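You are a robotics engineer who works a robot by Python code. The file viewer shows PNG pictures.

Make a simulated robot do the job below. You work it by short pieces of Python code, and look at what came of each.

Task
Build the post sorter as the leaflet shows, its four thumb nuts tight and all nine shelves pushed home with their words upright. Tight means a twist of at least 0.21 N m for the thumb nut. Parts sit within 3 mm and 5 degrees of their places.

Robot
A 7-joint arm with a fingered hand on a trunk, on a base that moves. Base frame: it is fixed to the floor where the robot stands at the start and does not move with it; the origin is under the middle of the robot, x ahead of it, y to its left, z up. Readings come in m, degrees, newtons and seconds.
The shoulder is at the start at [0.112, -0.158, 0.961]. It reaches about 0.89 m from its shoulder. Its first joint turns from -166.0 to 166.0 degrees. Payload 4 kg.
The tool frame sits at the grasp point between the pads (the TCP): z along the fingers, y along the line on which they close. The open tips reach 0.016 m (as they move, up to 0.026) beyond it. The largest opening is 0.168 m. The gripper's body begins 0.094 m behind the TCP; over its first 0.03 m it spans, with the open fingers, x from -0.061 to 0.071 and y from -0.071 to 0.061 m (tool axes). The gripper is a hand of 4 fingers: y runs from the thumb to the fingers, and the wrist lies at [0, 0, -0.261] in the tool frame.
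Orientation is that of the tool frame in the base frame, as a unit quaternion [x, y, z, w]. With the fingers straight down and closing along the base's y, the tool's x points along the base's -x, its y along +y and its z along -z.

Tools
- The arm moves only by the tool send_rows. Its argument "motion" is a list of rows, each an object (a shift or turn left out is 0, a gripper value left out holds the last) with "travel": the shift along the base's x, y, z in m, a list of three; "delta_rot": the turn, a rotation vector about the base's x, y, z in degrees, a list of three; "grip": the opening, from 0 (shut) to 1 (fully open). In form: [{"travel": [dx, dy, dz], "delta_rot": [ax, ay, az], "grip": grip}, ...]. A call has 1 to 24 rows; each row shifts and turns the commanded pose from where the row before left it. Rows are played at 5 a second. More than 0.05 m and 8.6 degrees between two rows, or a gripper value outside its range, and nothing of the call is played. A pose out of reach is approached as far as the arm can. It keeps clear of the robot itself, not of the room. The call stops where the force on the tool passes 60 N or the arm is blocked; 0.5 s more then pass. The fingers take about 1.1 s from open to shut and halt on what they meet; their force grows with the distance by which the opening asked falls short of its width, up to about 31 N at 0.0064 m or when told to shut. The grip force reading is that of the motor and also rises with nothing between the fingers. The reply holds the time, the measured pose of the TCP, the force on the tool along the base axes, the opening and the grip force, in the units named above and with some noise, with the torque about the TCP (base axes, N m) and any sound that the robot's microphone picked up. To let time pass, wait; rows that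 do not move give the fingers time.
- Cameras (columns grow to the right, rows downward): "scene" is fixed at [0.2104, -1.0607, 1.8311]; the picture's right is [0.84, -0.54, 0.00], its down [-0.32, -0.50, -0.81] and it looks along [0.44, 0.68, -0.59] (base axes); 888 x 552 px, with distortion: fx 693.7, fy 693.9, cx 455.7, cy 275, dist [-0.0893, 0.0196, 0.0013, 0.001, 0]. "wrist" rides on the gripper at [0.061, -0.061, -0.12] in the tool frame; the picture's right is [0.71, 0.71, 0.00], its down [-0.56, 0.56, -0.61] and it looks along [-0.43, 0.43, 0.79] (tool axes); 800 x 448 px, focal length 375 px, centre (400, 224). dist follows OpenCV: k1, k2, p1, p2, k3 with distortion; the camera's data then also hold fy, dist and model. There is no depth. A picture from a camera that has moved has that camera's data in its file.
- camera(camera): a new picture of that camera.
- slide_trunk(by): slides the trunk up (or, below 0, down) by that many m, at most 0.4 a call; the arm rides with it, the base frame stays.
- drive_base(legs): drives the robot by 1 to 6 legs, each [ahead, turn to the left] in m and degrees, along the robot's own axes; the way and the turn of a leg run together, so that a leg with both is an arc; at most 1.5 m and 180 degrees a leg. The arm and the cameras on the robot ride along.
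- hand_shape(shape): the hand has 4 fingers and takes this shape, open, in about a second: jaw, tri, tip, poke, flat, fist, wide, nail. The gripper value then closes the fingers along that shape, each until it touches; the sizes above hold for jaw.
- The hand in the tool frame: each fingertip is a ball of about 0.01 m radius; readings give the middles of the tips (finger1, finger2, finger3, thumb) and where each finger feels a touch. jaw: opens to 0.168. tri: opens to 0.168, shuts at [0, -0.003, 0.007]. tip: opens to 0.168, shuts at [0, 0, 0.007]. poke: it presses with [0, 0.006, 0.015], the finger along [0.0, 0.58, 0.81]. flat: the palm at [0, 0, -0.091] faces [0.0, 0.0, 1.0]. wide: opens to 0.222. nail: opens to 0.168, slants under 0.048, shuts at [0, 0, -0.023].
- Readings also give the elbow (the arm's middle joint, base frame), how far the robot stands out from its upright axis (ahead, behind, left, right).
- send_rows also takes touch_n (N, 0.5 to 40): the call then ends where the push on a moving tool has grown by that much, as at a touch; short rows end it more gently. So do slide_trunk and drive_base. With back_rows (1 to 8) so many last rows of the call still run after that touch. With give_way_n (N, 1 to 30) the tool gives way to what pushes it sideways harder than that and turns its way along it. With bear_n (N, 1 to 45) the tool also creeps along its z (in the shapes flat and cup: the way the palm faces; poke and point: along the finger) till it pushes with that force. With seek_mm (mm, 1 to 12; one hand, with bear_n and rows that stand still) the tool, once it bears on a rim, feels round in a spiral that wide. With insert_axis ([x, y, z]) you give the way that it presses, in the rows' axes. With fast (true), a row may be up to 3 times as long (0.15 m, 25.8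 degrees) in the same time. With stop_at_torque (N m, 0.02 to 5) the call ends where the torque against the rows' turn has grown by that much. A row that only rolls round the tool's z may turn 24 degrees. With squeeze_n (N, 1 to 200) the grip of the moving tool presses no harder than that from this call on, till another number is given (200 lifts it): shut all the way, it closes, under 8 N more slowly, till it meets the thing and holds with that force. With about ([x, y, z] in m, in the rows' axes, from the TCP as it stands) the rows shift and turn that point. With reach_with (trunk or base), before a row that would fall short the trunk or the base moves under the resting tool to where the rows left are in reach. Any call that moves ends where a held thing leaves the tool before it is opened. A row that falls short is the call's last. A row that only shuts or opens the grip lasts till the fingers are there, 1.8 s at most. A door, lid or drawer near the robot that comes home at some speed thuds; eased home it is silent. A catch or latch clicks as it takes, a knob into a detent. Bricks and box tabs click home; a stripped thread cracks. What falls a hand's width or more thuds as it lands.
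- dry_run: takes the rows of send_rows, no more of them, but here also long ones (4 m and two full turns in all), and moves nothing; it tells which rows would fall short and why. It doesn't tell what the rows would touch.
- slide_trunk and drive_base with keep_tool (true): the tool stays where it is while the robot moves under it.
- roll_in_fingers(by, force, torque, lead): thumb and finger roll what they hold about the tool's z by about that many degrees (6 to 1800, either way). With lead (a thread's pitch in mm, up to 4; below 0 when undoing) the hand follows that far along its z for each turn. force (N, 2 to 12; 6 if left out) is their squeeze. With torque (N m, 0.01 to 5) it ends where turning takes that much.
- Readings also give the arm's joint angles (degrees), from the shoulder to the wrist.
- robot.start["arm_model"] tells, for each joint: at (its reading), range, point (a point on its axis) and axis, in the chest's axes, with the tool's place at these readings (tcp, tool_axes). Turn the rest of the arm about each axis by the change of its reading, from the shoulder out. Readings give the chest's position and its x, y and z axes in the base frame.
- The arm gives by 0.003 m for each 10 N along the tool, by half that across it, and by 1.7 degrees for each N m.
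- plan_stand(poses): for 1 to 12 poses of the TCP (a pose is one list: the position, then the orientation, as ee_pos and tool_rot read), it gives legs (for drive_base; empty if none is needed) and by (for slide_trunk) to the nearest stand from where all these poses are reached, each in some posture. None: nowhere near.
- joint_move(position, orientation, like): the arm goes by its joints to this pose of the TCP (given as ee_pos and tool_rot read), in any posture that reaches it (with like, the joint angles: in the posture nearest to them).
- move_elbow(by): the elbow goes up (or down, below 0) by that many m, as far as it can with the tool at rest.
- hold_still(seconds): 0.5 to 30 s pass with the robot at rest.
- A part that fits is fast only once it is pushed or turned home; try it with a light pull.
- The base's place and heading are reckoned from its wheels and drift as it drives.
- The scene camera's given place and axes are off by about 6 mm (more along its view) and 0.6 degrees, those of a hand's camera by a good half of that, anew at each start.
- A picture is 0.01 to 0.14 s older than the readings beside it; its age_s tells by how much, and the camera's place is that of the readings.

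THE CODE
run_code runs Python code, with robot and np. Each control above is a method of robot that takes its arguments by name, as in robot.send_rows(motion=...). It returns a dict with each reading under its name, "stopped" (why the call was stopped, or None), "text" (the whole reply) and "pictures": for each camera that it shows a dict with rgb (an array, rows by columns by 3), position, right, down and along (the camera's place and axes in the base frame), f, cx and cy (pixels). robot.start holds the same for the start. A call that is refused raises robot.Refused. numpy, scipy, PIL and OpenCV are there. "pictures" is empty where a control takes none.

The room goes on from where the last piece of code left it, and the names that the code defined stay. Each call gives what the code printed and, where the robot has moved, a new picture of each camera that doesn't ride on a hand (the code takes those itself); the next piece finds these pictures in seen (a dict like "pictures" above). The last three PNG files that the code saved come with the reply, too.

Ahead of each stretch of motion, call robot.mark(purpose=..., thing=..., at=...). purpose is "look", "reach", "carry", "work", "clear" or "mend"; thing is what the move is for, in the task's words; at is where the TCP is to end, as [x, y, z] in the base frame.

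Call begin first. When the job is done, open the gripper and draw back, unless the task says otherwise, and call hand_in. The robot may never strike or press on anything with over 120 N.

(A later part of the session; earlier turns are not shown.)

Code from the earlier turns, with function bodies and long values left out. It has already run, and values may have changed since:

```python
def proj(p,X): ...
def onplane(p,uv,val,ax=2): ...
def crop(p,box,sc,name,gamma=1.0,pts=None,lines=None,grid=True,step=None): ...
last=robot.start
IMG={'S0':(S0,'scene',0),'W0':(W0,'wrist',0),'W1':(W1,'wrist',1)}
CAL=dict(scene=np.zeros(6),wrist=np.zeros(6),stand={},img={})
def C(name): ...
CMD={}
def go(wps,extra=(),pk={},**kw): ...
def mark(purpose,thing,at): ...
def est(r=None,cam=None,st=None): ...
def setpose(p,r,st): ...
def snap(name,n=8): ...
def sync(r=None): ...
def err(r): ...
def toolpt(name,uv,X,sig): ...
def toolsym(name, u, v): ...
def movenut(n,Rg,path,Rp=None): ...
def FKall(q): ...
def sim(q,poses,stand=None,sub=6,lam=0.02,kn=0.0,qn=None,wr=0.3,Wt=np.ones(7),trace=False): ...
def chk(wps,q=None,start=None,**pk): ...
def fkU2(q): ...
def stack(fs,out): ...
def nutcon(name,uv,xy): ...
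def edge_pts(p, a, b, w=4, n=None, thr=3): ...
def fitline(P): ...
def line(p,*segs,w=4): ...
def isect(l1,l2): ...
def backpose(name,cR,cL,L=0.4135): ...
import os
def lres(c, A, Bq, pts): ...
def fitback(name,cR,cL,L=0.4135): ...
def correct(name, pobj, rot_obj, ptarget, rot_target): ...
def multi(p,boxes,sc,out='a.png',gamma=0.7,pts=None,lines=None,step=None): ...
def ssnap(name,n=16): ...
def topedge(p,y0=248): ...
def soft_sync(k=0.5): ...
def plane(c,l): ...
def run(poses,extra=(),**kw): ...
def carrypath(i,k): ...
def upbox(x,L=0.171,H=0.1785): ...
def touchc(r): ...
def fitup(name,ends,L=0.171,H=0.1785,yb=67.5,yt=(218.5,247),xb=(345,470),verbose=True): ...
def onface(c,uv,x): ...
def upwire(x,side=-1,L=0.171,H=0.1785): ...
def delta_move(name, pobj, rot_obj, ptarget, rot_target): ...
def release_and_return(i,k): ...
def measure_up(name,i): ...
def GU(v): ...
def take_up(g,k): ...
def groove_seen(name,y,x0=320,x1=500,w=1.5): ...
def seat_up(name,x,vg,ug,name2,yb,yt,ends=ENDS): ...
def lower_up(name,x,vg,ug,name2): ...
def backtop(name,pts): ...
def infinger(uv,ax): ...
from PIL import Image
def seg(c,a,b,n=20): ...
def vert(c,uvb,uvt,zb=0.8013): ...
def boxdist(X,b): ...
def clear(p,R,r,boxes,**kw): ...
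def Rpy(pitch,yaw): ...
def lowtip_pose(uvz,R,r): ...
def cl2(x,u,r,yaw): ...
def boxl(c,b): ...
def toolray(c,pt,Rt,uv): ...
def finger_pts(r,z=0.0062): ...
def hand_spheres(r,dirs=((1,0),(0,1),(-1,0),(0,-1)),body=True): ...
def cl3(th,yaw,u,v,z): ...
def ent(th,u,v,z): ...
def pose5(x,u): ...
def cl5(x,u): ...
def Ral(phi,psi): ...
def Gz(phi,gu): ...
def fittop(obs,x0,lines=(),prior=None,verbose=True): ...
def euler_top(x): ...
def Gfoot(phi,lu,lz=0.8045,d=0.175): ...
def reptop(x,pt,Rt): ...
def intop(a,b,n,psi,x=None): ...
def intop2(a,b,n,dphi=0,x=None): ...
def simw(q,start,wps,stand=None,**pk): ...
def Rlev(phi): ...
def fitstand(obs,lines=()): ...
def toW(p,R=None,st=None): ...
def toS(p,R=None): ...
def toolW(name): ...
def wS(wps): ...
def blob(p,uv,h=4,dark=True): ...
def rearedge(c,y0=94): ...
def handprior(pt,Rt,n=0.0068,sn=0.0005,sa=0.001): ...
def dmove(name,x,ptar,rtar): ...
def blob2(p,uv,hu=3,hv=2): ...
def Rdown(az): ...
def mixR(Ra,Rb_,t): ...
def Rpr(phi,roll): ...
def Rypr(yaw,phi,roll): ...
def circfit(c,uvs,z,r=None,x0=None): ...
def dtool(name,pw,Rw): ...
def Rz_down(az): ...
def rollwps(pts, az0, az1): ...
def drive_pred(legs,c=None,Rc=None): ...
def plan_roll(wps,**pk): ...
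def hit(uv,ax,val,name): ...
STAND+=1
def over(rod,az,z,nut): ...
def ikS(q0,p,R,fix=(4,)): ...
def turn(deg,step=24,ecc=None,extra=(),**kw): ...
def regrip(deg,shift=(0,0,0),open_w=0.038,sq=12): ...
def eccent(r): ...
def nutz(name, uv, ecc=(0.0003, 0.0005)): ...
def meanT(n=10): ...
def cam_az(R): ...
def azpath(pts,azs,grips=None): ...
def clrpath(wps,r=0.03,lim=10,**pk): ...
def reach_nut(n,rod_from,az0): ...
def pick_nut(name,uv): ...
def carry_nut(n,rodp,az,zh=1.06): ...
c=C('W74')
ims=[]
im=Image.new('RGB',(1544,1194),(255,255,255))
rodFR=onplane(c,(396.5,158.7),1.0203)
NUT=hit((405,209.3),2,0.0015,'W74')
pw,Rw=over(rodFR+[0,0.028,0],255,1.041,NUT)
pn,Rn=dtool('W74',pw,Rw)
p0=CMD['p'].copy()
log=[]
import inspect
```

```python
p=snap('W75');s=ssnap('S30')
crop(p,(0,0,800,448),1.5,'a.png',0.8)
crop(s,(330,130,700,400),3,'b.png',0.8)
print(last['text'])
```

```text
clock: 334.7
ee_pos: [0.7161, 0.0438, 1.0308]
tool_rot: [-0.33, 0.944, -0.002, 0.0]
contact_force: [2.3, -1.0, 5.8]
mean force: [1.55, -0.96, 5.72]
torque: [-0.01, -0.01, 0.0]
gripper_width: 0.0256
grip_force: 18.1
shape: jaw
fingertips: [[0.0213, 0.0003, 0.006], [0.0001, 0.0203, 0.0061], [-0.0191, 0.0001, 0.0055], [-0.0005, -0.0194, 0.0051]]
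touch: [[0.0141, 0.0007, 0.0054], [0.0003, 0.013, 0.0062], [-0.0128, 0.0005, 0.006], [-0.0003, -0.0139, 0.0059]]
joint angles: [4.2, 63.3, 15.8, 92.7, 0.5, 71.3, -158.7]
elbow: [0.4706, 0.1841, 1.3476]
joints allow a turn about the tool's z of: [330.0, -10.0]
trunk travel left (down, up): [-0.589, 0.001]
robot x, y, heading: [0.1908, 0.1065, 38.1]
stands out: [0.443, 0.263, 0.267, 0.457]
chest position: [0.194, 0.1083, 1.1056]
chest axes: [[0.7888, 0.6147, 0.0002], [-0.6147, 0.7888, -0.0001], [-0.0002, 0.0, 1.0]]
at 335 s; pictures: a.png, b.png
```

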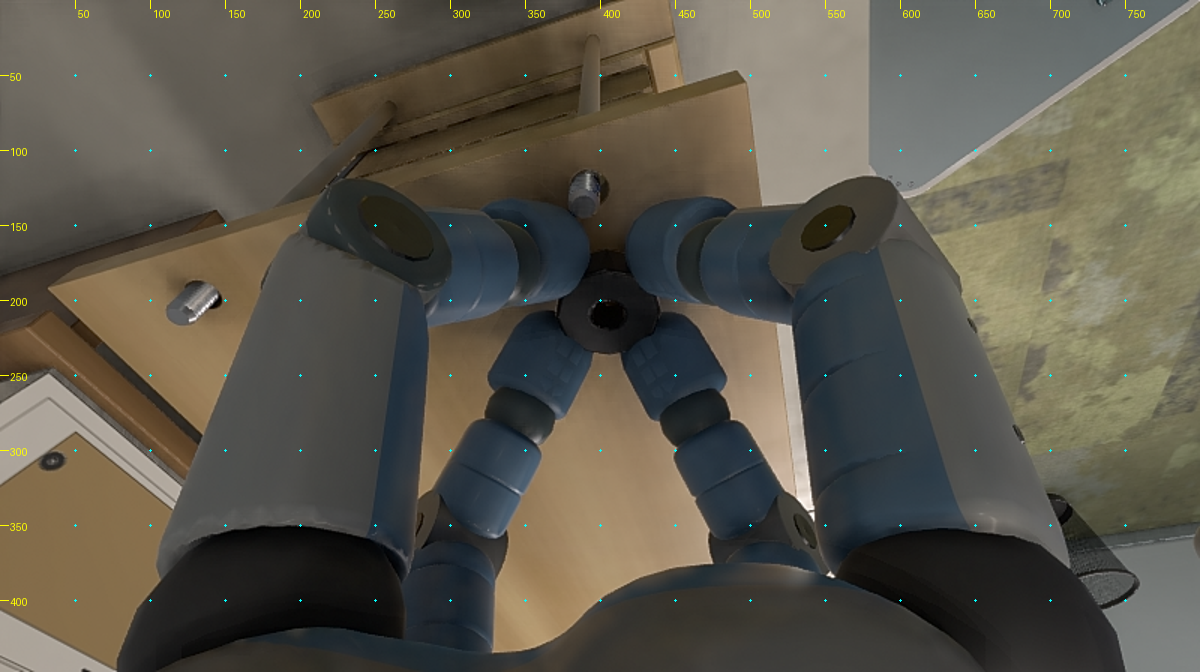

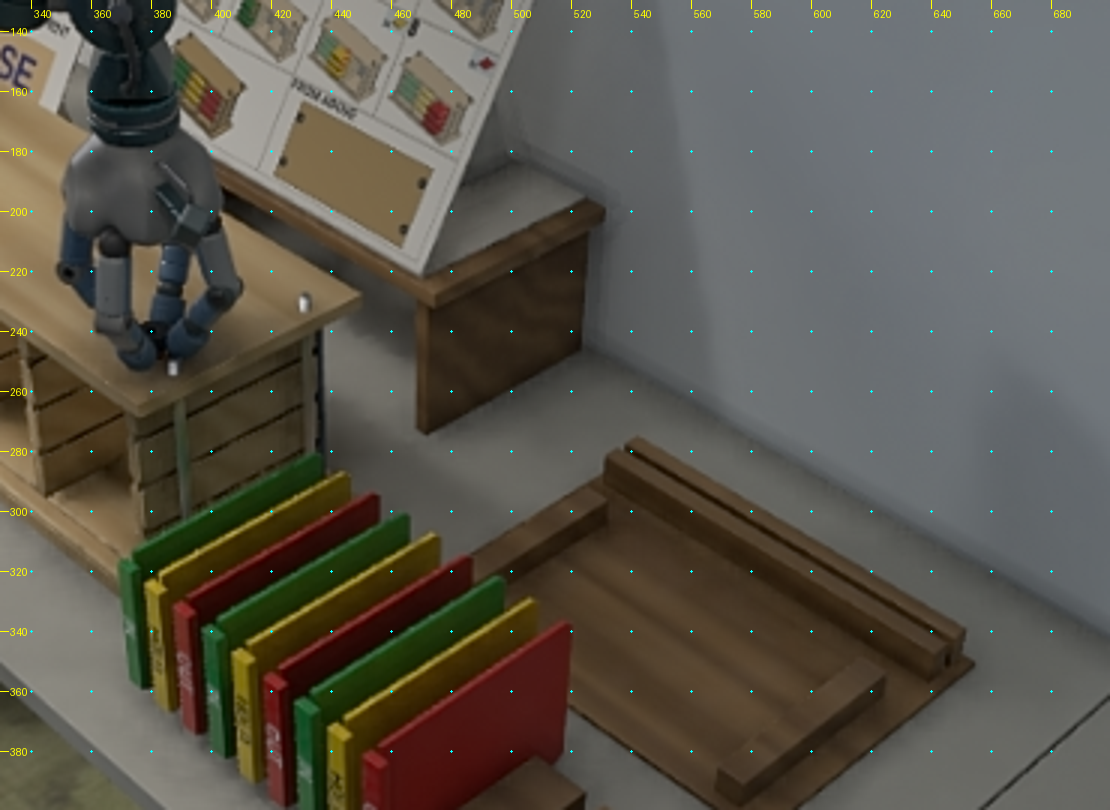

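```python
pw,Rw=over(rodFR,255,1.052,NUT);pn,Rn=dtool('W74',pw,Rw);print(pn,CMD['p'])
mark('carry','thumb nut',pn)
up=np.r_[CMD['p'][:2],1.049]
r=go([(up,None),(pn,Rn)],pk=dict(v=0.012,acc=1.5,blend=0.008))
p=snap('W76');crop(p,(0,0,800,448),1.5,'a.png',0.8)
c=C('W76')
crop(p,(340,120,480,260),6,'b.png',0.6,pts=[proj(c,rodFR)])
```

```text
[ 0.7135 -0.1027  1.0538] [ 0.7138 -0.0747  1.0278]
t 336.6 stop None uvz [ 0.7145 -0.1034  1.0544] F [-0.5 -0.   0.2] T [-0.01 -0.02 -0.01] w 0.0255 gf 17.5 q [8.7, 60.9, 16.3, 87.3, 0.8, 76.4, -161.1] chest z 1.1056
   est [ 0.7144 -0.1024  1.0538] est-cmd mm [ 0.9  0.3 -0. ] deg [-0.17  0.28 -0.24]
   >> ['touch: [[0.0141, 0.0003, 0.006], [0.0003, 0.0132, 0.0059], [-0.0132, -0.0004, 0.0055], [0.0006, -0.014, 0.0059]]', "joints allow a turn about the tool's z of: [330.0, -10.0]"]
at 337 s; pictures: scene, a.png, b.png
```

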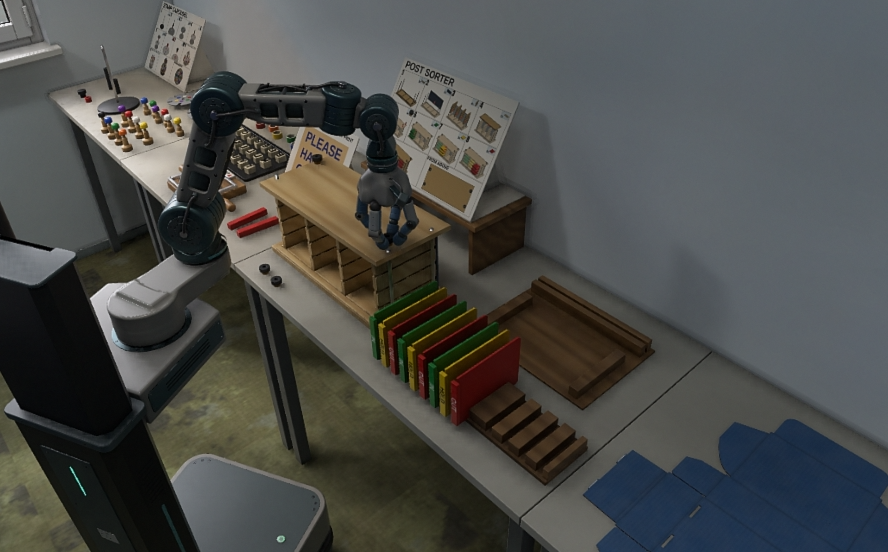

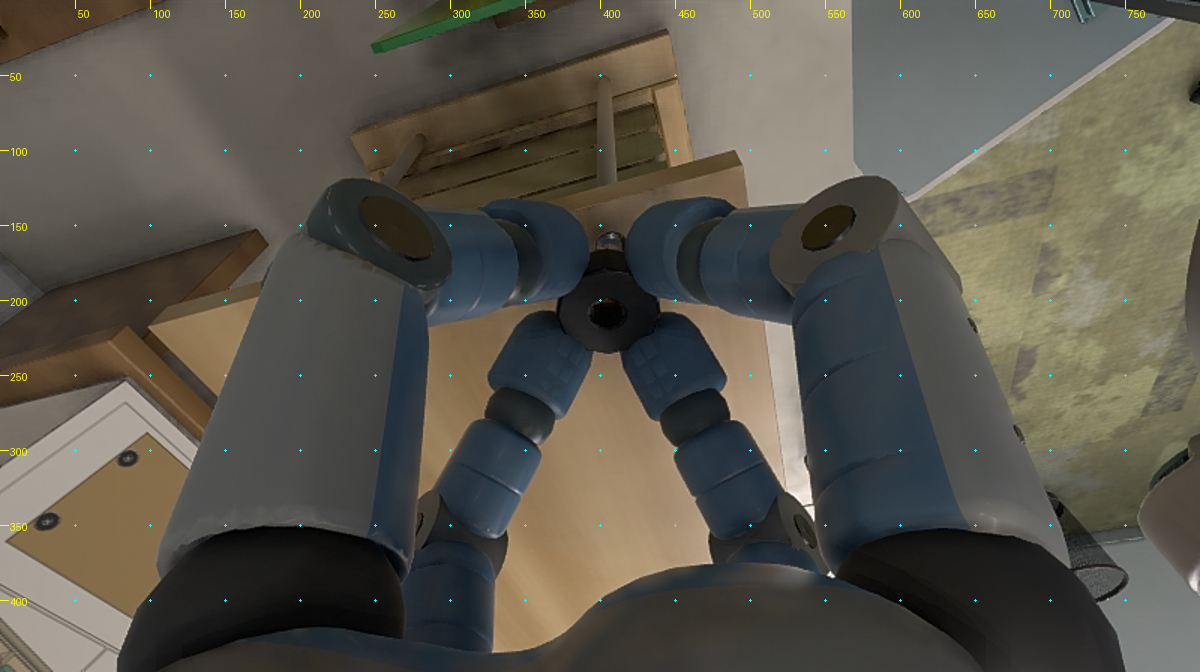

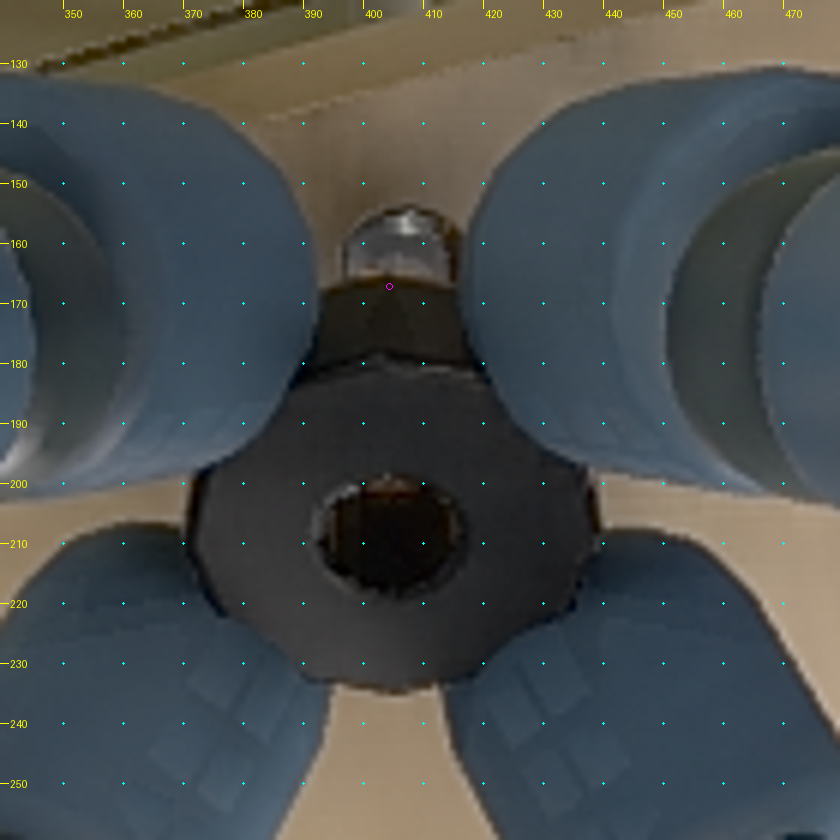

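```python
c=C('W76');pw,Rw=toolW('W76');print(pw,cam_az(Rw))
nut=hit((404.3,208.6),2,0.0015,'W76');print('nut in tool',nut,'world',pw+Rw@nut)
print('rod',onplane(c,(405.3,166.5),1.0203), 'prev',rodFR)
# rod tip from W75 too
p=IMG['W75'][0];c5=C('W75');crop(p,(360,100,420,160),12,'b.png',0.7,pts=[proj(c5,rodFR)])
print(proj(c5,rodFR))
```

```text
[ 0.7131 -0.0927  1.0537] -105.22022112195283
nut in tool [0.     0.0002 0.0015] world [ 0.7129 -0.0926  1.0522]
rod [ 0.7118 -0.0934  1.0203] prev [ 0.7123 -0.0931  1.0203]
[386.8951 136.4645]
at 337 s; pictures: b.png
```

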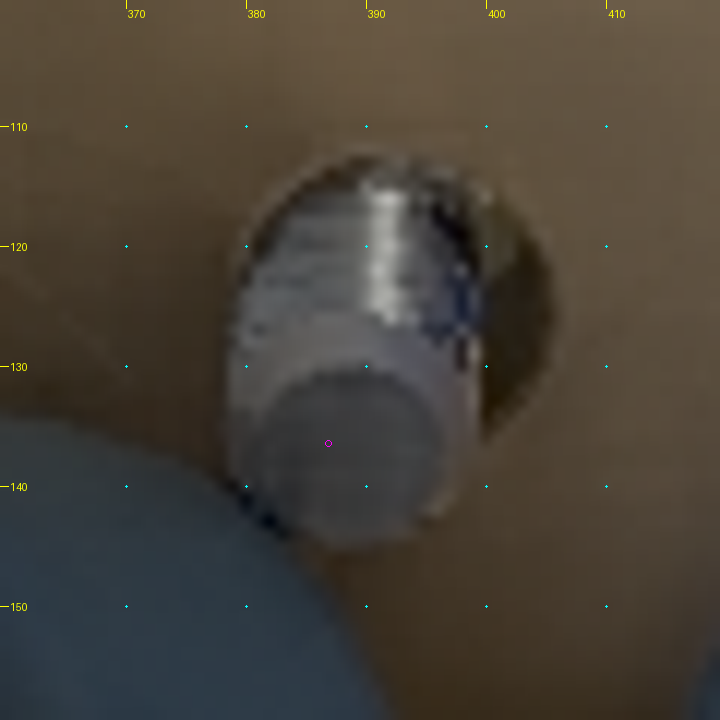

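```python
print(onplane(c5,(388.7,137.5),1.0203))
NUT=np.array([0.0,0.0002,0.0015])
rodFR=np.array([0.7118,-0.0933,1.0203])
pw,Rw=over(rodFR,255,1.047,NUT);pa,Ra=dtool('W76',pw,Rw)
pw,Rw=over(rodFR,255,1.036,NUT);pb,Rb=dtool('W76',pw,Rw)
mark('carry','thumb nut',pb)
r=go([(pa,Ra),(pb,Rb)],pk=dict(v=0.004,acc=1.0,blend=0.002),touch_n=2.5)
p=snap('W77');crop(p,(340,120,480,260),6,'b.png',0.6)
```

```text
[ 0.7118 -0.0926  1.0203]
t 338.4 stop None uvz [ 0.7132 -0.1034  1.0361] F [0.3 0.1 0.1] T [ 0.02 -0.01  0.02] w 0.0255 gf 17.9 q [8.4, 62.3, 16.9, 89.9, -1.1, 73.1, -160.8] chest z 1.1056
   est [ 0.7129 -0.1035  1.0362] est-cmd mm [ 0.6 -0.   0.1] deg [ 0.13  0.01 -0.01]
   >> ['touch: [[0.0145, 0.0008, 0.0064], [-0.0006, 0.0122, 0.0057], [-0.0123, -0.0008, 0.0063], [-0.0006, -0.0134, 0.0056]]', "joints allow a turn about the tool's z of: [330.0, -10.0]"]
at 339 s; pictures: scene, b.png
```

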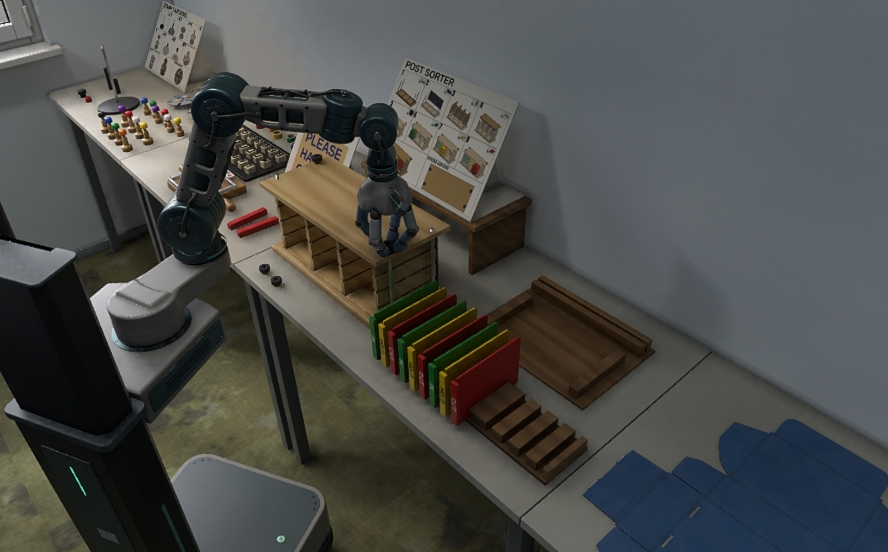

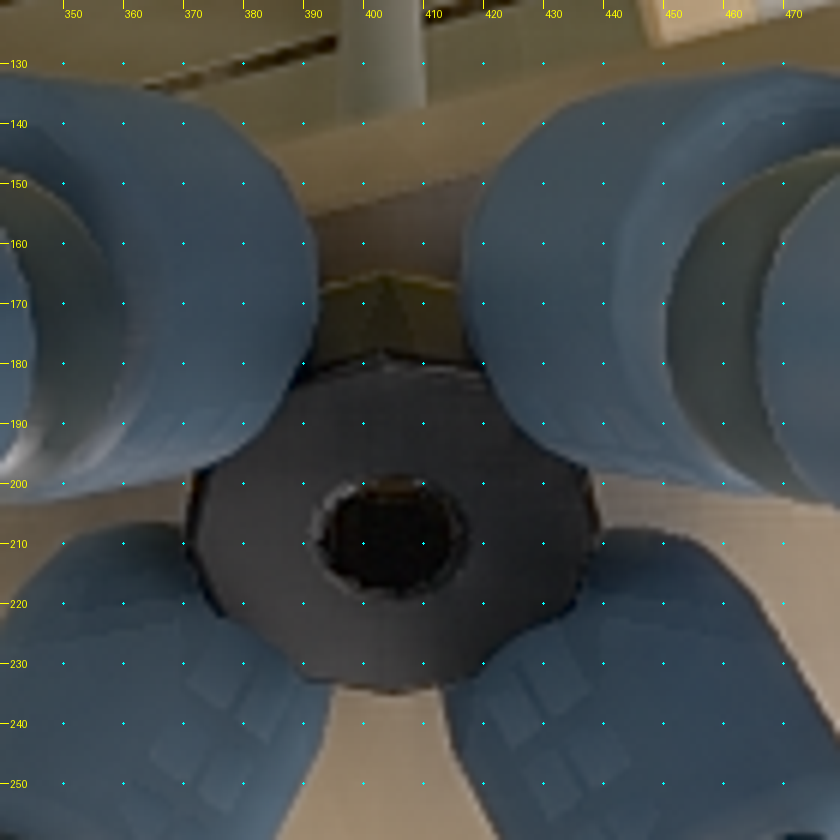

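```python
mark('work','thumb nut',CMD['p']-[0,0,0.002])
r=turn(320,step=20,ecc=NUT,bear_n=4,stop_at_torque=0.12,squeeze_n=12)
p=snap('W78');crop(p,(300,90,520,270),5,'b.png',0.6)
```

```text
t 342.7 stop None uvz [ 0.7121 -0.1021  1.0337] F [0.8 2.6 3.4] T [ 0.03 -0.01 -0.01] w 0.0256 gf 11.8 q [0.6, 71.1, 21.6, 83.9, -0.7, 74.4, 157.8] chest z 1.1056
   est [ 0.7126 -0.1025  1.0332] est-cmd mm [0.2 0.9 0. ] deg [-0.06  0.14  0.06]
   >> ['touch: [[0.014, -0.0005, 0.006], [-0.0001, 0.0136, 0.0056], [-0.013, -0.0003, 0.0063], [0.0001, -0.0138, 0.0058]]', "joints allow a turn about the tool's z of: [10.0, -330.0]"]
   turned 318.6 dz mm -2.99
at 343 s; pictures: scene, b.png
```

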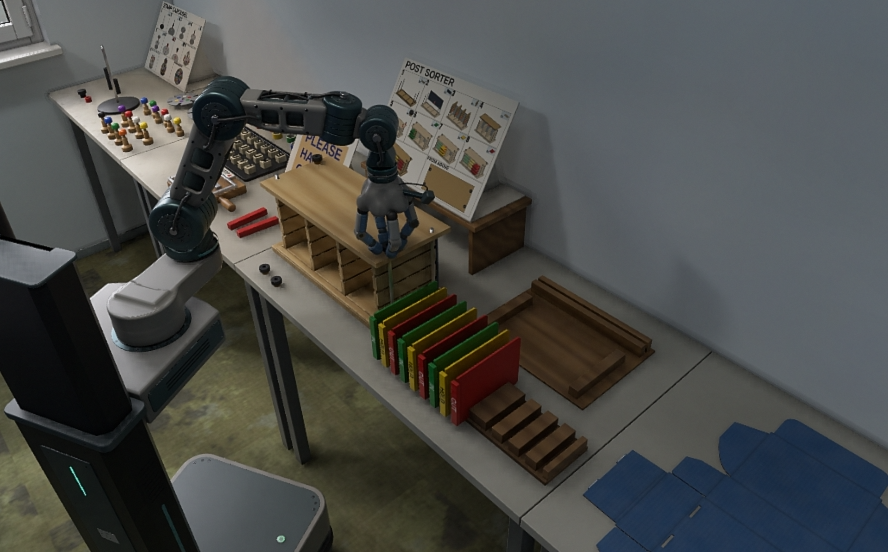

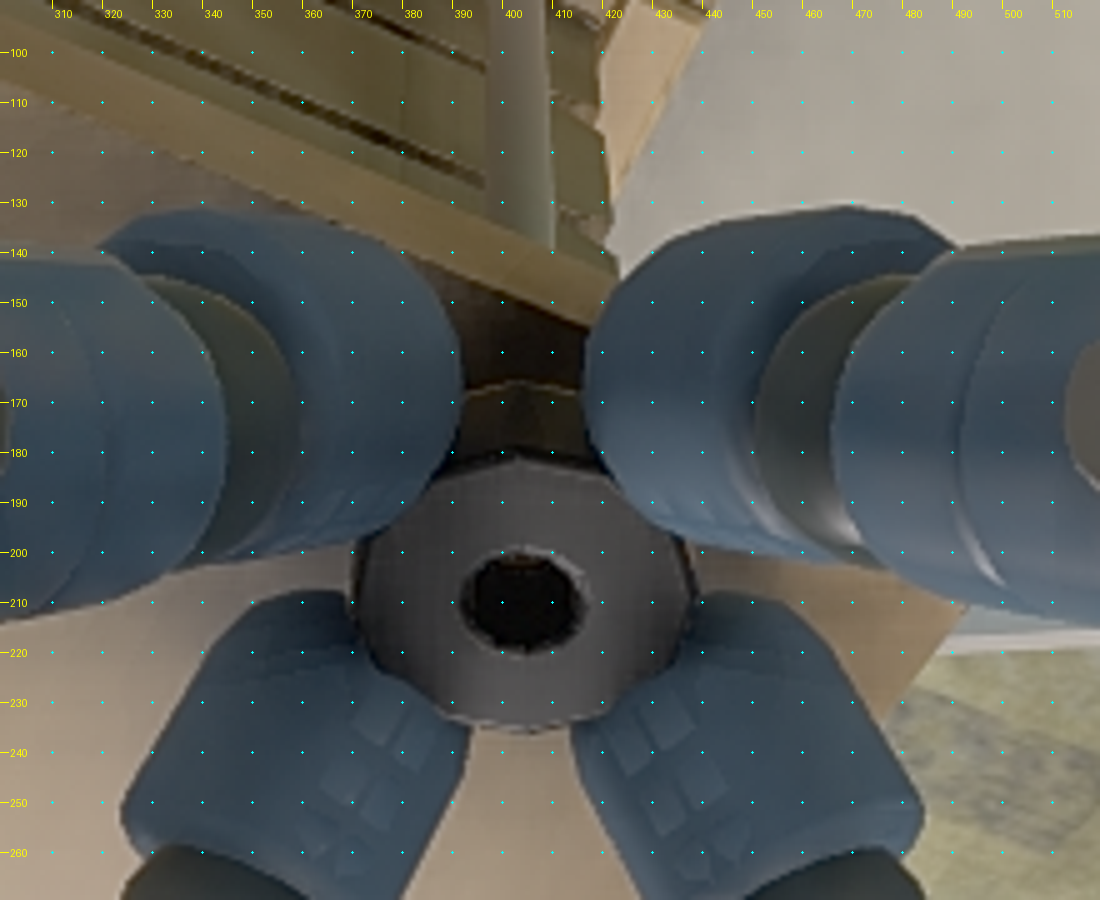

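```python
r=regrip(-325,shift=(0,0.0006,0.0005),sq=11);e=eccent(r);print(e)
p=snap('W79');crop(p,(300,90,520,270),5,'b.png',0.6)
print(hit((404,209),2,0.0015,'W79'))
```

```text
t 352.9 stop None uvz [ 0.7127 -0.1029  1.031 ] F [-0.9 -0.1  0.1] T [-0.02  0.01  0.02] w 0.024 gf 7.3 q [17.8, 50.2, 12.1, 97.6, -0.4, 70.0, -164.0] chest z 1.1056
   est [ 0.7132 -0.1028  1.0312] est-cmd mm [ 0.8 -0.  -2.5] deg [-0.16 -0.09  0.25]
   touch [[0.014, 0.0014, 0.0068], [-0.0011, 0.0138, 0.0069], [-0.0127, -0.001, 0.006], [0.0015, -0.0129, 0.0064]]
[0.0007 0.0004]
[-0.0002  0.0002  0.0015]
at 353 s; pictures: scene, b.png
```

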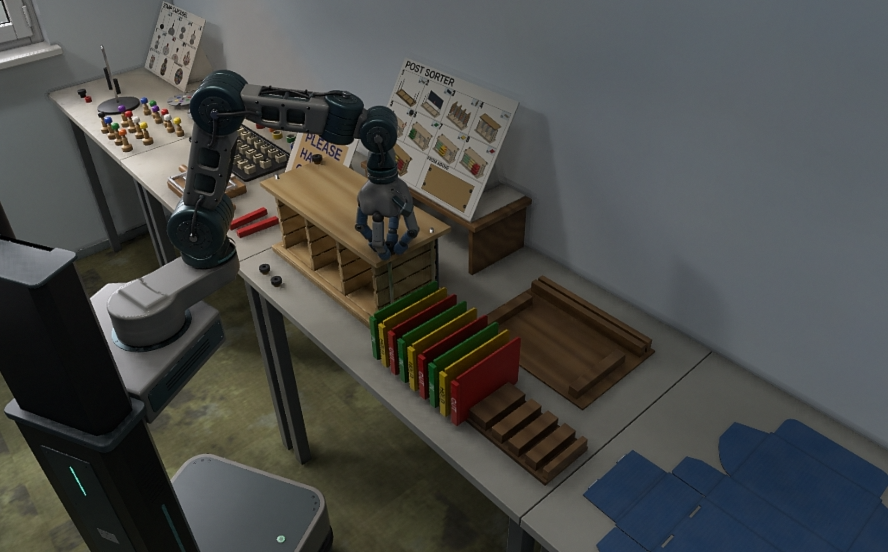

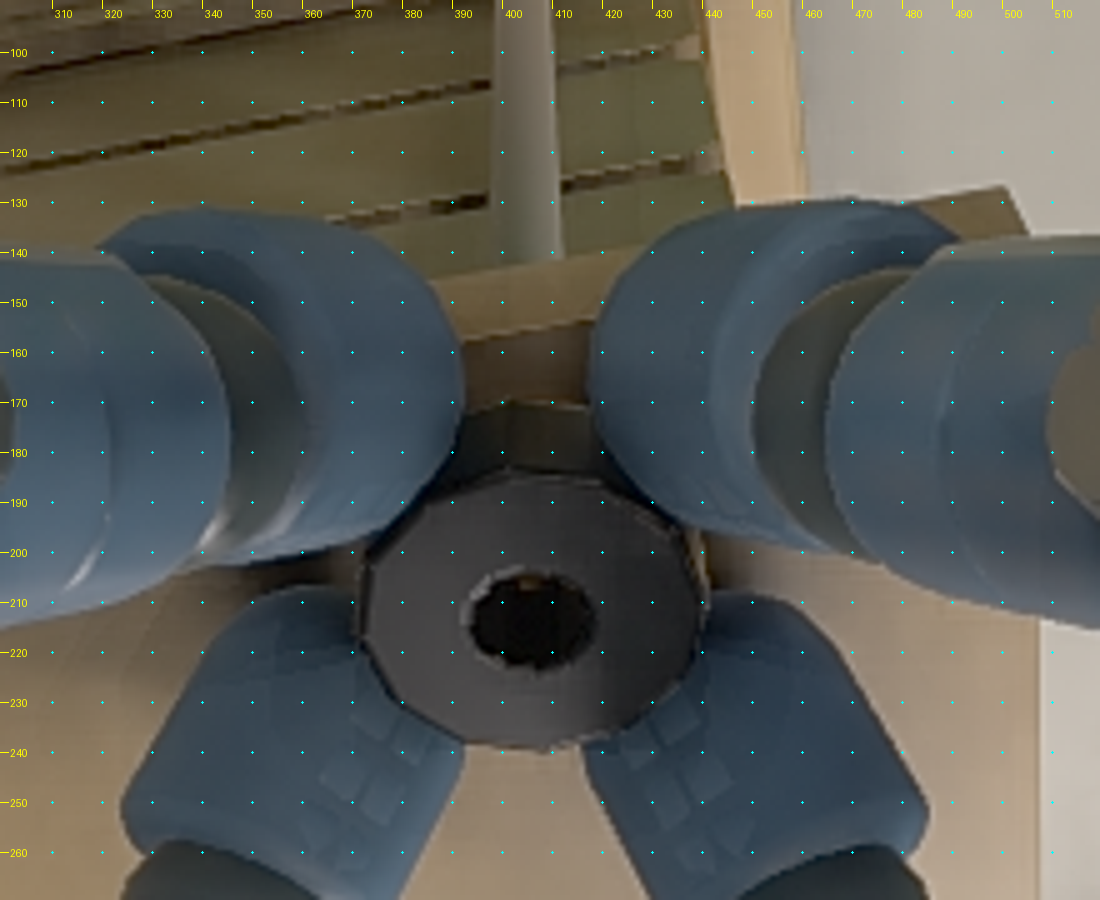

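```python
CMD['p'][2]=est()[0][2]
r=turn(328,step=22,ecc=(0.0001,0.0003),bear_n=2.5,stop_at_torque=0.12)
p=snap('W80');crop(p,(300,90,520,270),5,'b.png',0.6)
```

```text
t 360.5 stop None uvz [ 0.7123 -0.1031  1.0301] F [ 0.9 -1.3  2. ] T [ 0.    0.   -0.01] w 0.0236 gf 10.9 q [3.3, 68.0, 20.0, 87.0, -0.5, 72.7, 161.5] chest z 1.1057
   est [ 0.7127 -0.1032  1.03  ] est-cmd mm [ 0.2 -0.6  0. ] deg [-0.19 -0.07 -0.36]
   >> ['touch: [[0.0136, 0.0007, 0.0074], [-0.0003, 0.0146, 0.0072], [-0.0126, -0.0005, 0.0065], [0.0014, -0.0138, 0.0058]]', "joints allow a turn about the tool's z of: [10.0, -340.0]"]
   turned 325.5 dz mm -1.2
at 360 s; pictures: scene, b.png
```

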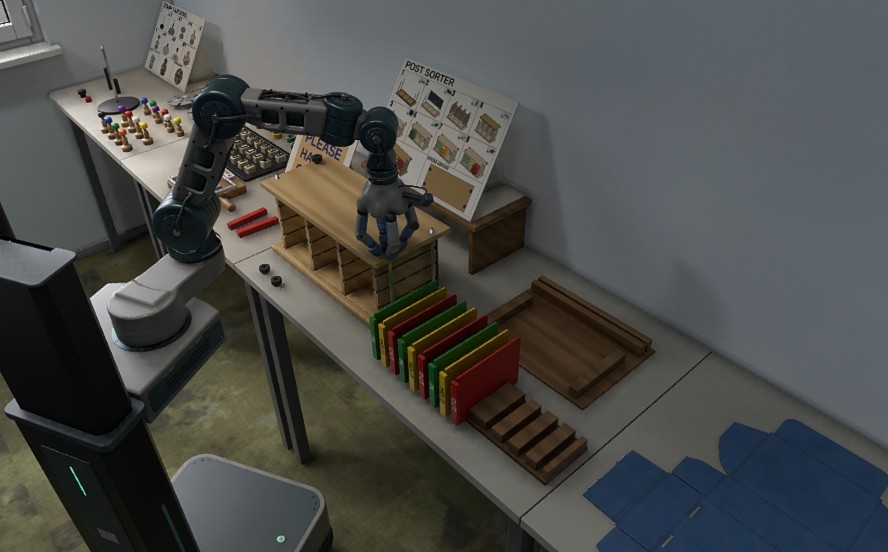

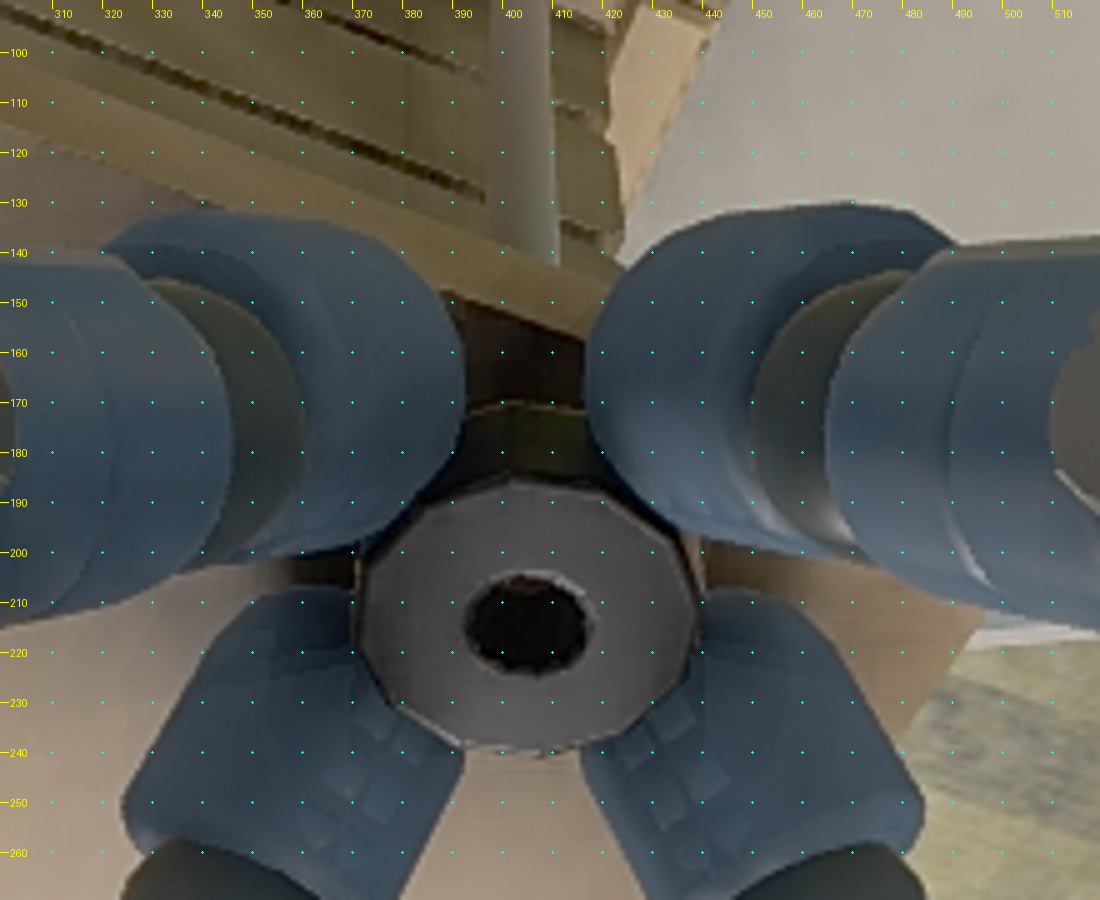

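```python
r=regrip(-328,shift=(0,0,0.0012),sq=11);e=eccent(r);print(e)
CMD['p'][2]=est()[0][2]
r=turn(328,step=22,ecc=(0.0001,0.0003),bear_n=2.5,stop_at_torque=0.12)
p=snap('W81');crop(p,(300,90,520,270),5,'b.png',0.6)
```

```text
t 366.0 stop None uvz [ 0.7123 -0.1033  1.03  ] F [ 0.1 -0.5 -0.9] T [-0.03  0.07  0.02] w 0.0253 gf 10.7 q [27.0, 38.0, 8.5, 102.8, -0.2, 68.7, -161.1] chest z 1.1072
   est [ 0.7125 -0.103   1.0292] est-cmd mm [ 0.1 -0.4 -2. ] deg [-0.05  0.17  0.13]
   touch [[0.0148, 0.0004, 0.007], [0.0001, 0.0135, 0.0063], [-0.0134, -0.0012, 0.0055], [0.0008, -0.0145, 0.0058]]
[ 0.0007 -0.0005]
t 369.5 stop None uvz [ 0.7109 -0.1037  1.0282] F [-0.5  0.1  2. ] T [0.   0.03 0.05] w 0.0259 gf 10.5 q [6.0, 64.8, 18.7, 89.3, -0.2, 72.0, 161.3] chest z 1.1071
   est [ 0.7118 -0.1035  1.028 ] est-cmd mm [-0.7 -1.   0. ] deg [ 0.01  0.2  -0.03]
   >> ['touch: [[0.0143, 0.0015, 0.0059], [-0.0014, 0.0142, 0.0066], [-0.0131, 0.0001, 0.0063], [0.0016, -0.014, 0.0054]]', "joints allow a turn about the tool's z of: [10.0, -340.0]"]
   turned 322.4 dz mm -1.28
at 369 s; pictures: scene, b.png
```

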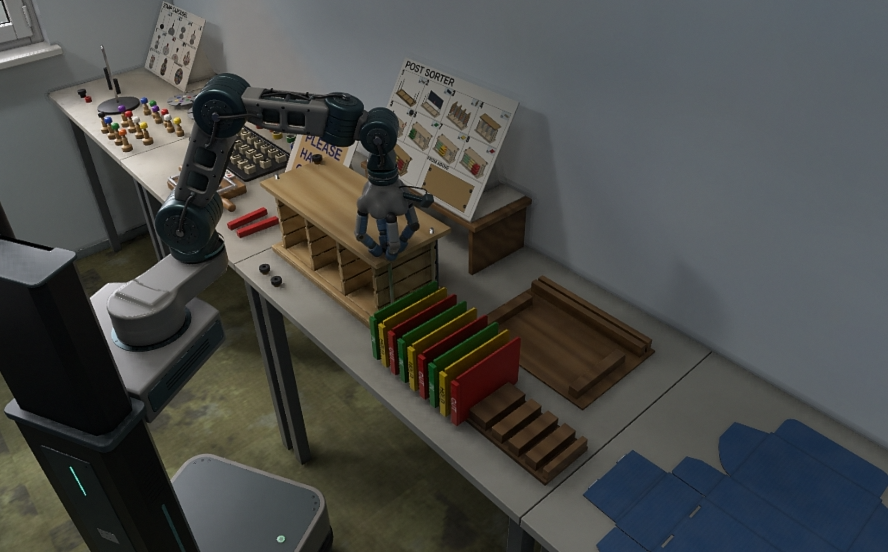

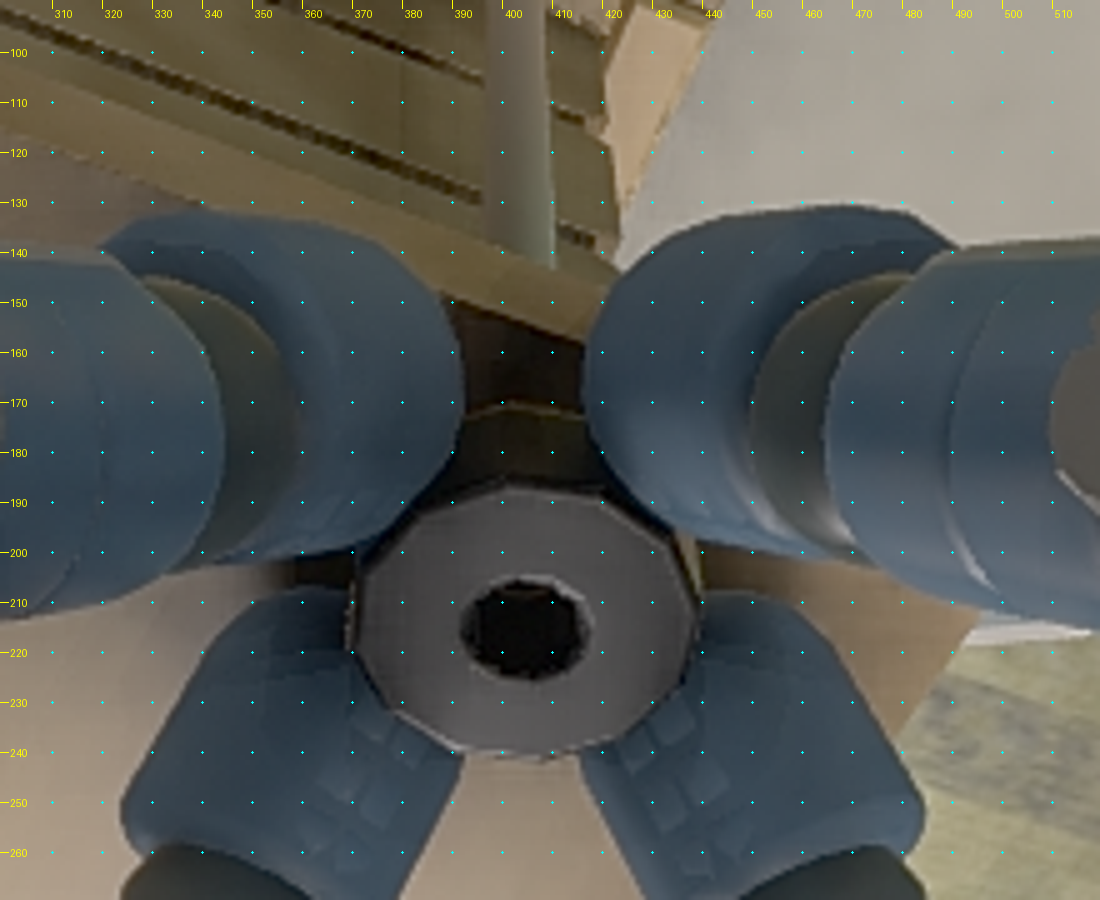

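```python
r=regrip(-328,shift=(0,0,0.003),sq=11);e=eccent(r);print(e)
CMD['p'][2]=est()[0][2]
r=turn(328,step=22,ecc=(0.0001,0.0003),bear_n=2.5,stop_at_torque=0.12)
p=snap('W82');crop(p,(300,90,520,270),5,'b.png',0.6)
```

```text
t 375.3 stop None uvz [ 0.7119 -0.1027  1.0298] F [-0.7 -0.7 -0.2] T [0.   0.01 0.05] w 0.0246 gf 11.3 q [33.4, 29.2, 6.3, 105.4, -0.5, 68.2, -158.1] chest z 1.1072
   est [ 0.7125 -0.1029  1.0302] est-cmd mm [ 0.  -0.4 -0.8] deg [ 0.04  0.05 -0.14]
   touch [[0.0135, 0.0013, 0.0074], [-0.0009, 0.0146, 0.0059], [-0.0141, -0.0009, 0.0081], [0.001, -0.0138, 0.0065]]
[-0.0003  0.0004]
t 378.8 stop None uvz [ 0.7122 -0.1007  1.0282] F [-0.2  0.4  4.5] T [-0.01  0.05  0.07] w 0.0242 gf 10.9 q [8.0, 62.6, 17.4, 91.1, -1.1, 71.4, 162.4] chest z 1.1072
   est [ 0.7127 -0.1016  1.0286] est-cmd mm [0.1 0.7 0. ] deg [ 0.14 -0.03 -0.1 ]
   >> ['touch: [[0.0136, 0.0012, 0.0069], [-0.0013, 0.0145, 0.0064], [-0.0148, -0.0001, 0.0067], [0.0014, -0.0142, 0.0056]]', "joints allow a turn about the tool's z of: [10.0, -350.0]"]
   turned 320.5 dz mm -1.56
at 379 s; pictures: scene, b.png
```

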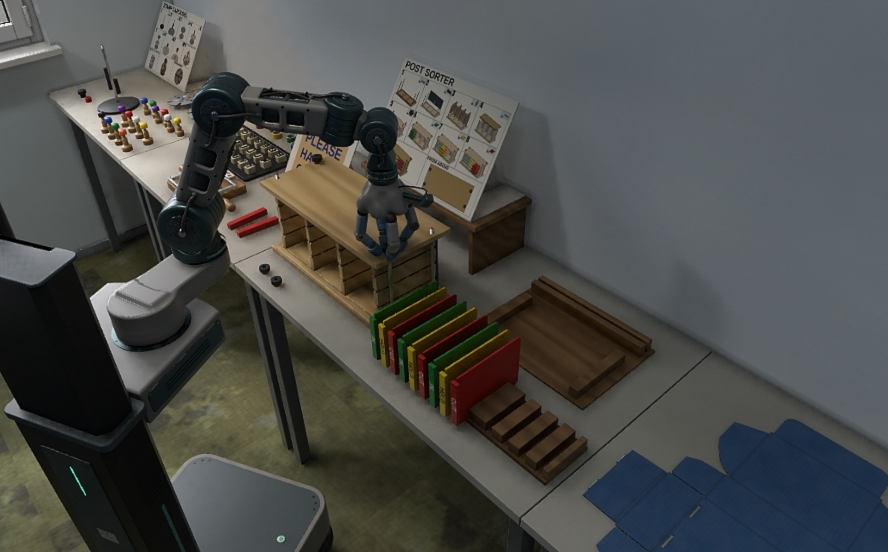

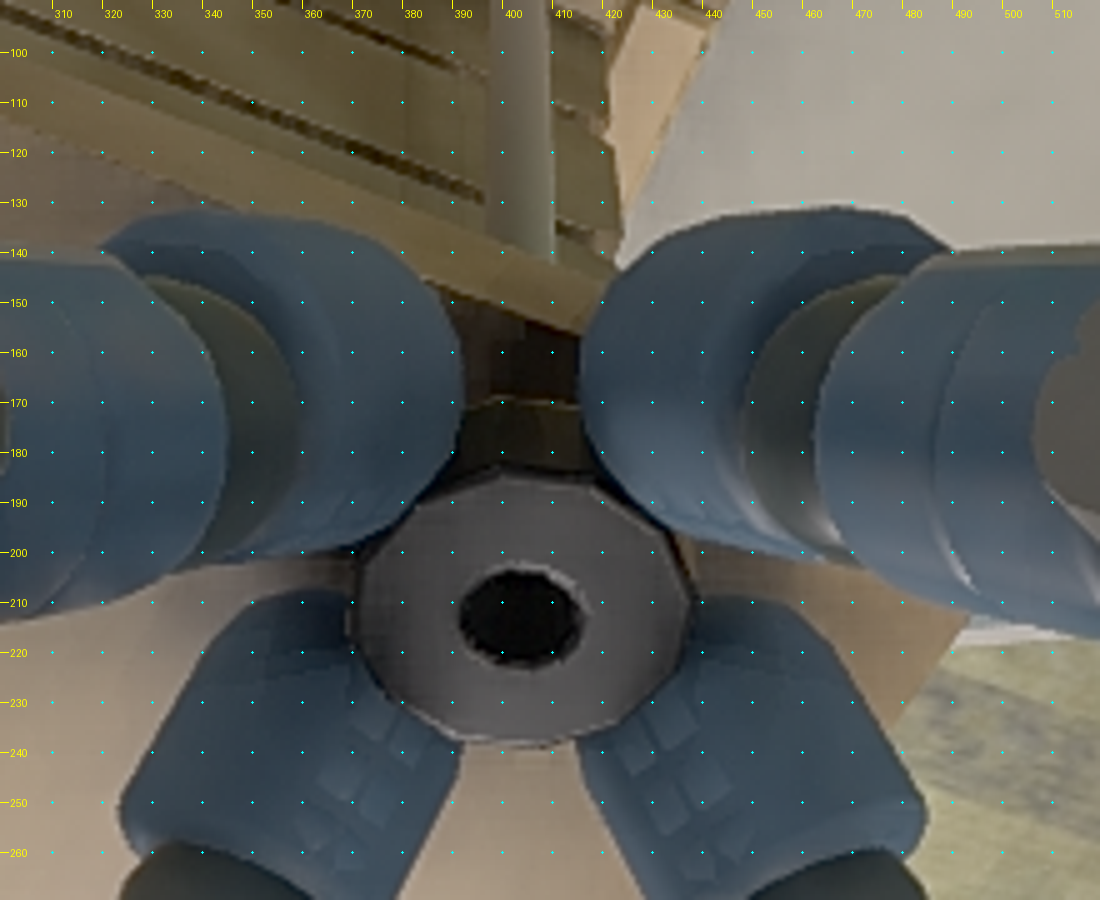

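```python
r=regrip(-328,shift=(0,0,0.002),sq=14);e=eccent(r);print(e)
CMD['p'][2]=est()[0][2]
r=turn(328,step=15,ecc=(0.0001,0.0003),bear_n=2.5,stop_at_torque=0.12)
p=snap('W83');crop(p,(300,90,520,270),5,'b.png',0.6)
```

```text
t 384.5 stop None uvz [ 0.7125 -0.101   1.0277] F [-0.9 -0.6 -0.3] T [0.   0.01 0.09] w 0.027 gf 13.8 q [37.6, 23.1, 5.2, 107.2, -0.3, 67.5, -156.6] chest z 1.1076
   est [ 0.7124 -0.102   1.028 ] est-cmd mm [-0.1  0.3 -2.6] deg [-0.06  0.12  0.07]
   touch [[0.0144, 0.0012, 0.0059], [-0.0011, 0.0141, 0.0056], [-0.014, -0.0012, 0.007], [0.0022, -0.013, 0.0043]]
[0.0002 0.0006]
t 387.5 stop stopped in row 13: the torque grew by the amount asked; the commanded pose is now the measured one uvz [ 0.7131 -0.1025  1.0271] F [ 0.3 -1.   0.1] T [-0.   -0.02 -0.12] w 0.0273 gf 14.1 q [20.9, 46.0, 10.9, 100.3, -0.2, 68.8, -1.7] chest z 1.1076
   est [ 0.7127 -0.1017  1.027 ] est-cmd mm [0.6 0.3 0. ] deg [ 0.    0.25 -6.23]
   >> ['touch: [[0.0135, -0.0012, 0.0061], [0.0005, 0.0135, 0.0063], [-0.0149, 0.0006, 0.0057], [-0.0008, -0.0128, 0.0051]]', "joints allow a turn about the tool's z of: [170.0, -180.0]", 'stopped in row 13: the torque grew by the amount asked; the commanded pose is now the measured one']
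   turned 154.9 dz mm -1.04
at 387 s; pictures: scene, b.png
```

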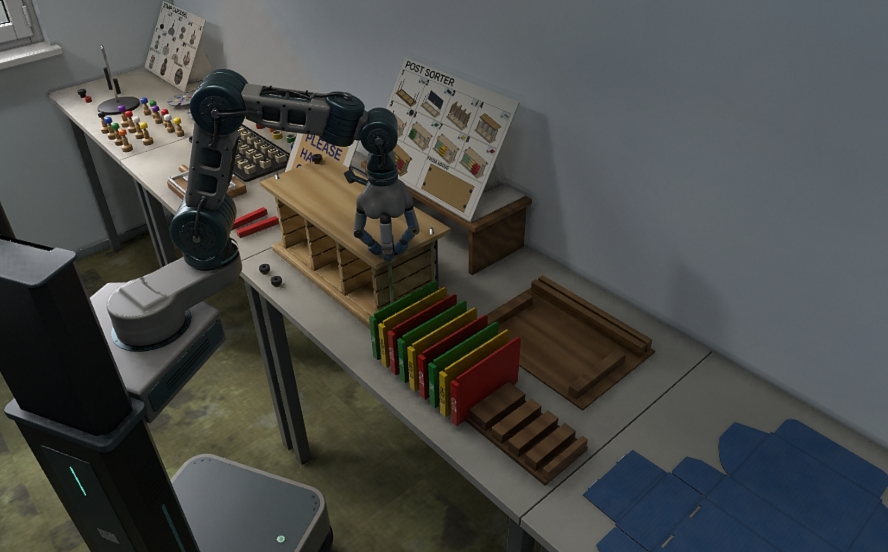

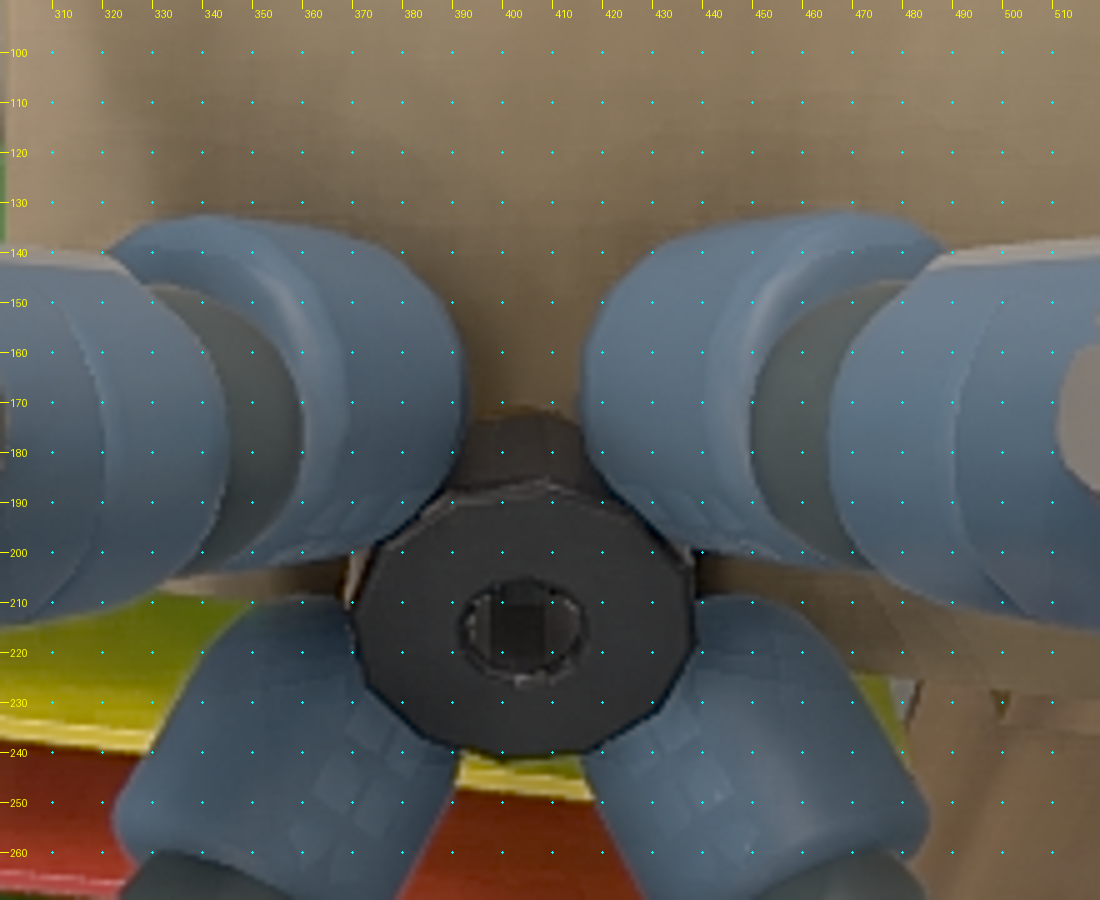

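```python
sync()
r=turn(10,step=2.5,extra=[{},{}],stop_at_torque=0.42,squeeze_n=16)
print(r['text'])
```

```text
t 388.7 stop None uvz [ 0.7132 -0.1026  1.0273] F [-0.6  0.6 -0.6] T [-0.03  0.02  0.22] w 0.0267 gf 16.5 q [20.2, 46.9, 11.4, 99.6, 0.0, 69.1, 7.5] chest z 1.1076
   est [ 0.7128 -0.1022  1.0272] est-cmd mm [ 0.1 -0.5  0.2] deg [0.   0.06 0.41]
   >> ['mean force: [-0.46, -0.11, -0.04]', 'touch: [[0.0129, 0.0005, 0.0049], [-0.0005, 0.0134, 0.0054], [-0.0142, 0.0003, 0.0056], [-0.0001, -0.0134, 0.0048]]', "joints allow a turn about the tool's z of: [160.0, -190.0]"]
   turned 9.2 dz mm 0.22
clock: 388.7
ee_pos: [0.7204, 0.0165, 1.0273]
tool_rot: [0.894, 0.449, 0.0, -0.001]
contact_force: [-0.7, 0.5, -0.6]
mean force: [-0.46, -0.11, -0.04]
torque: [-0.03, 0.02, 0.22]
gripper_width: 0.0267
grip_force: 16.5
shape: jaw
fingertips: [[0.0201, 0.0004, 0.0052], [0.0003, 0.0202, 0.0071], [-0.0193, -0.0005, 0.0058], [-0.0002, -0.0199, 0.0046]]
touch: [[0.0129, 0.0005, 0.0049], [-0.0005, 0.0134, 0.0054], [-0.0142, 0.0003, 0.0056], [-0.0001, -0.0134, 0.0048]]
joint angles: [20.2, 46.9, 11.4, 99.6, 0.0, 69.1, 7.5]
elbow: [0.4738, 0.155, 1.3545]
joints allow a turn about the tool's z of: [160.0, -190.0]
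trunk travel left (down, up): [-0.591, -0.001]
robot x, y, heading: [0.1908, 0.1065, 38.1]
stands out: [0.43, 0.263, 0.267, 0.467]
chest position: [0.1941, 0.1078, 1.1076]
chest axes: [[0.7887, 0.6148, -0.0001], [-0.6148, 0.7887, 0.0001], [0.0002, 0.0, 1.0]]
at 389 s; pictures: scene
```

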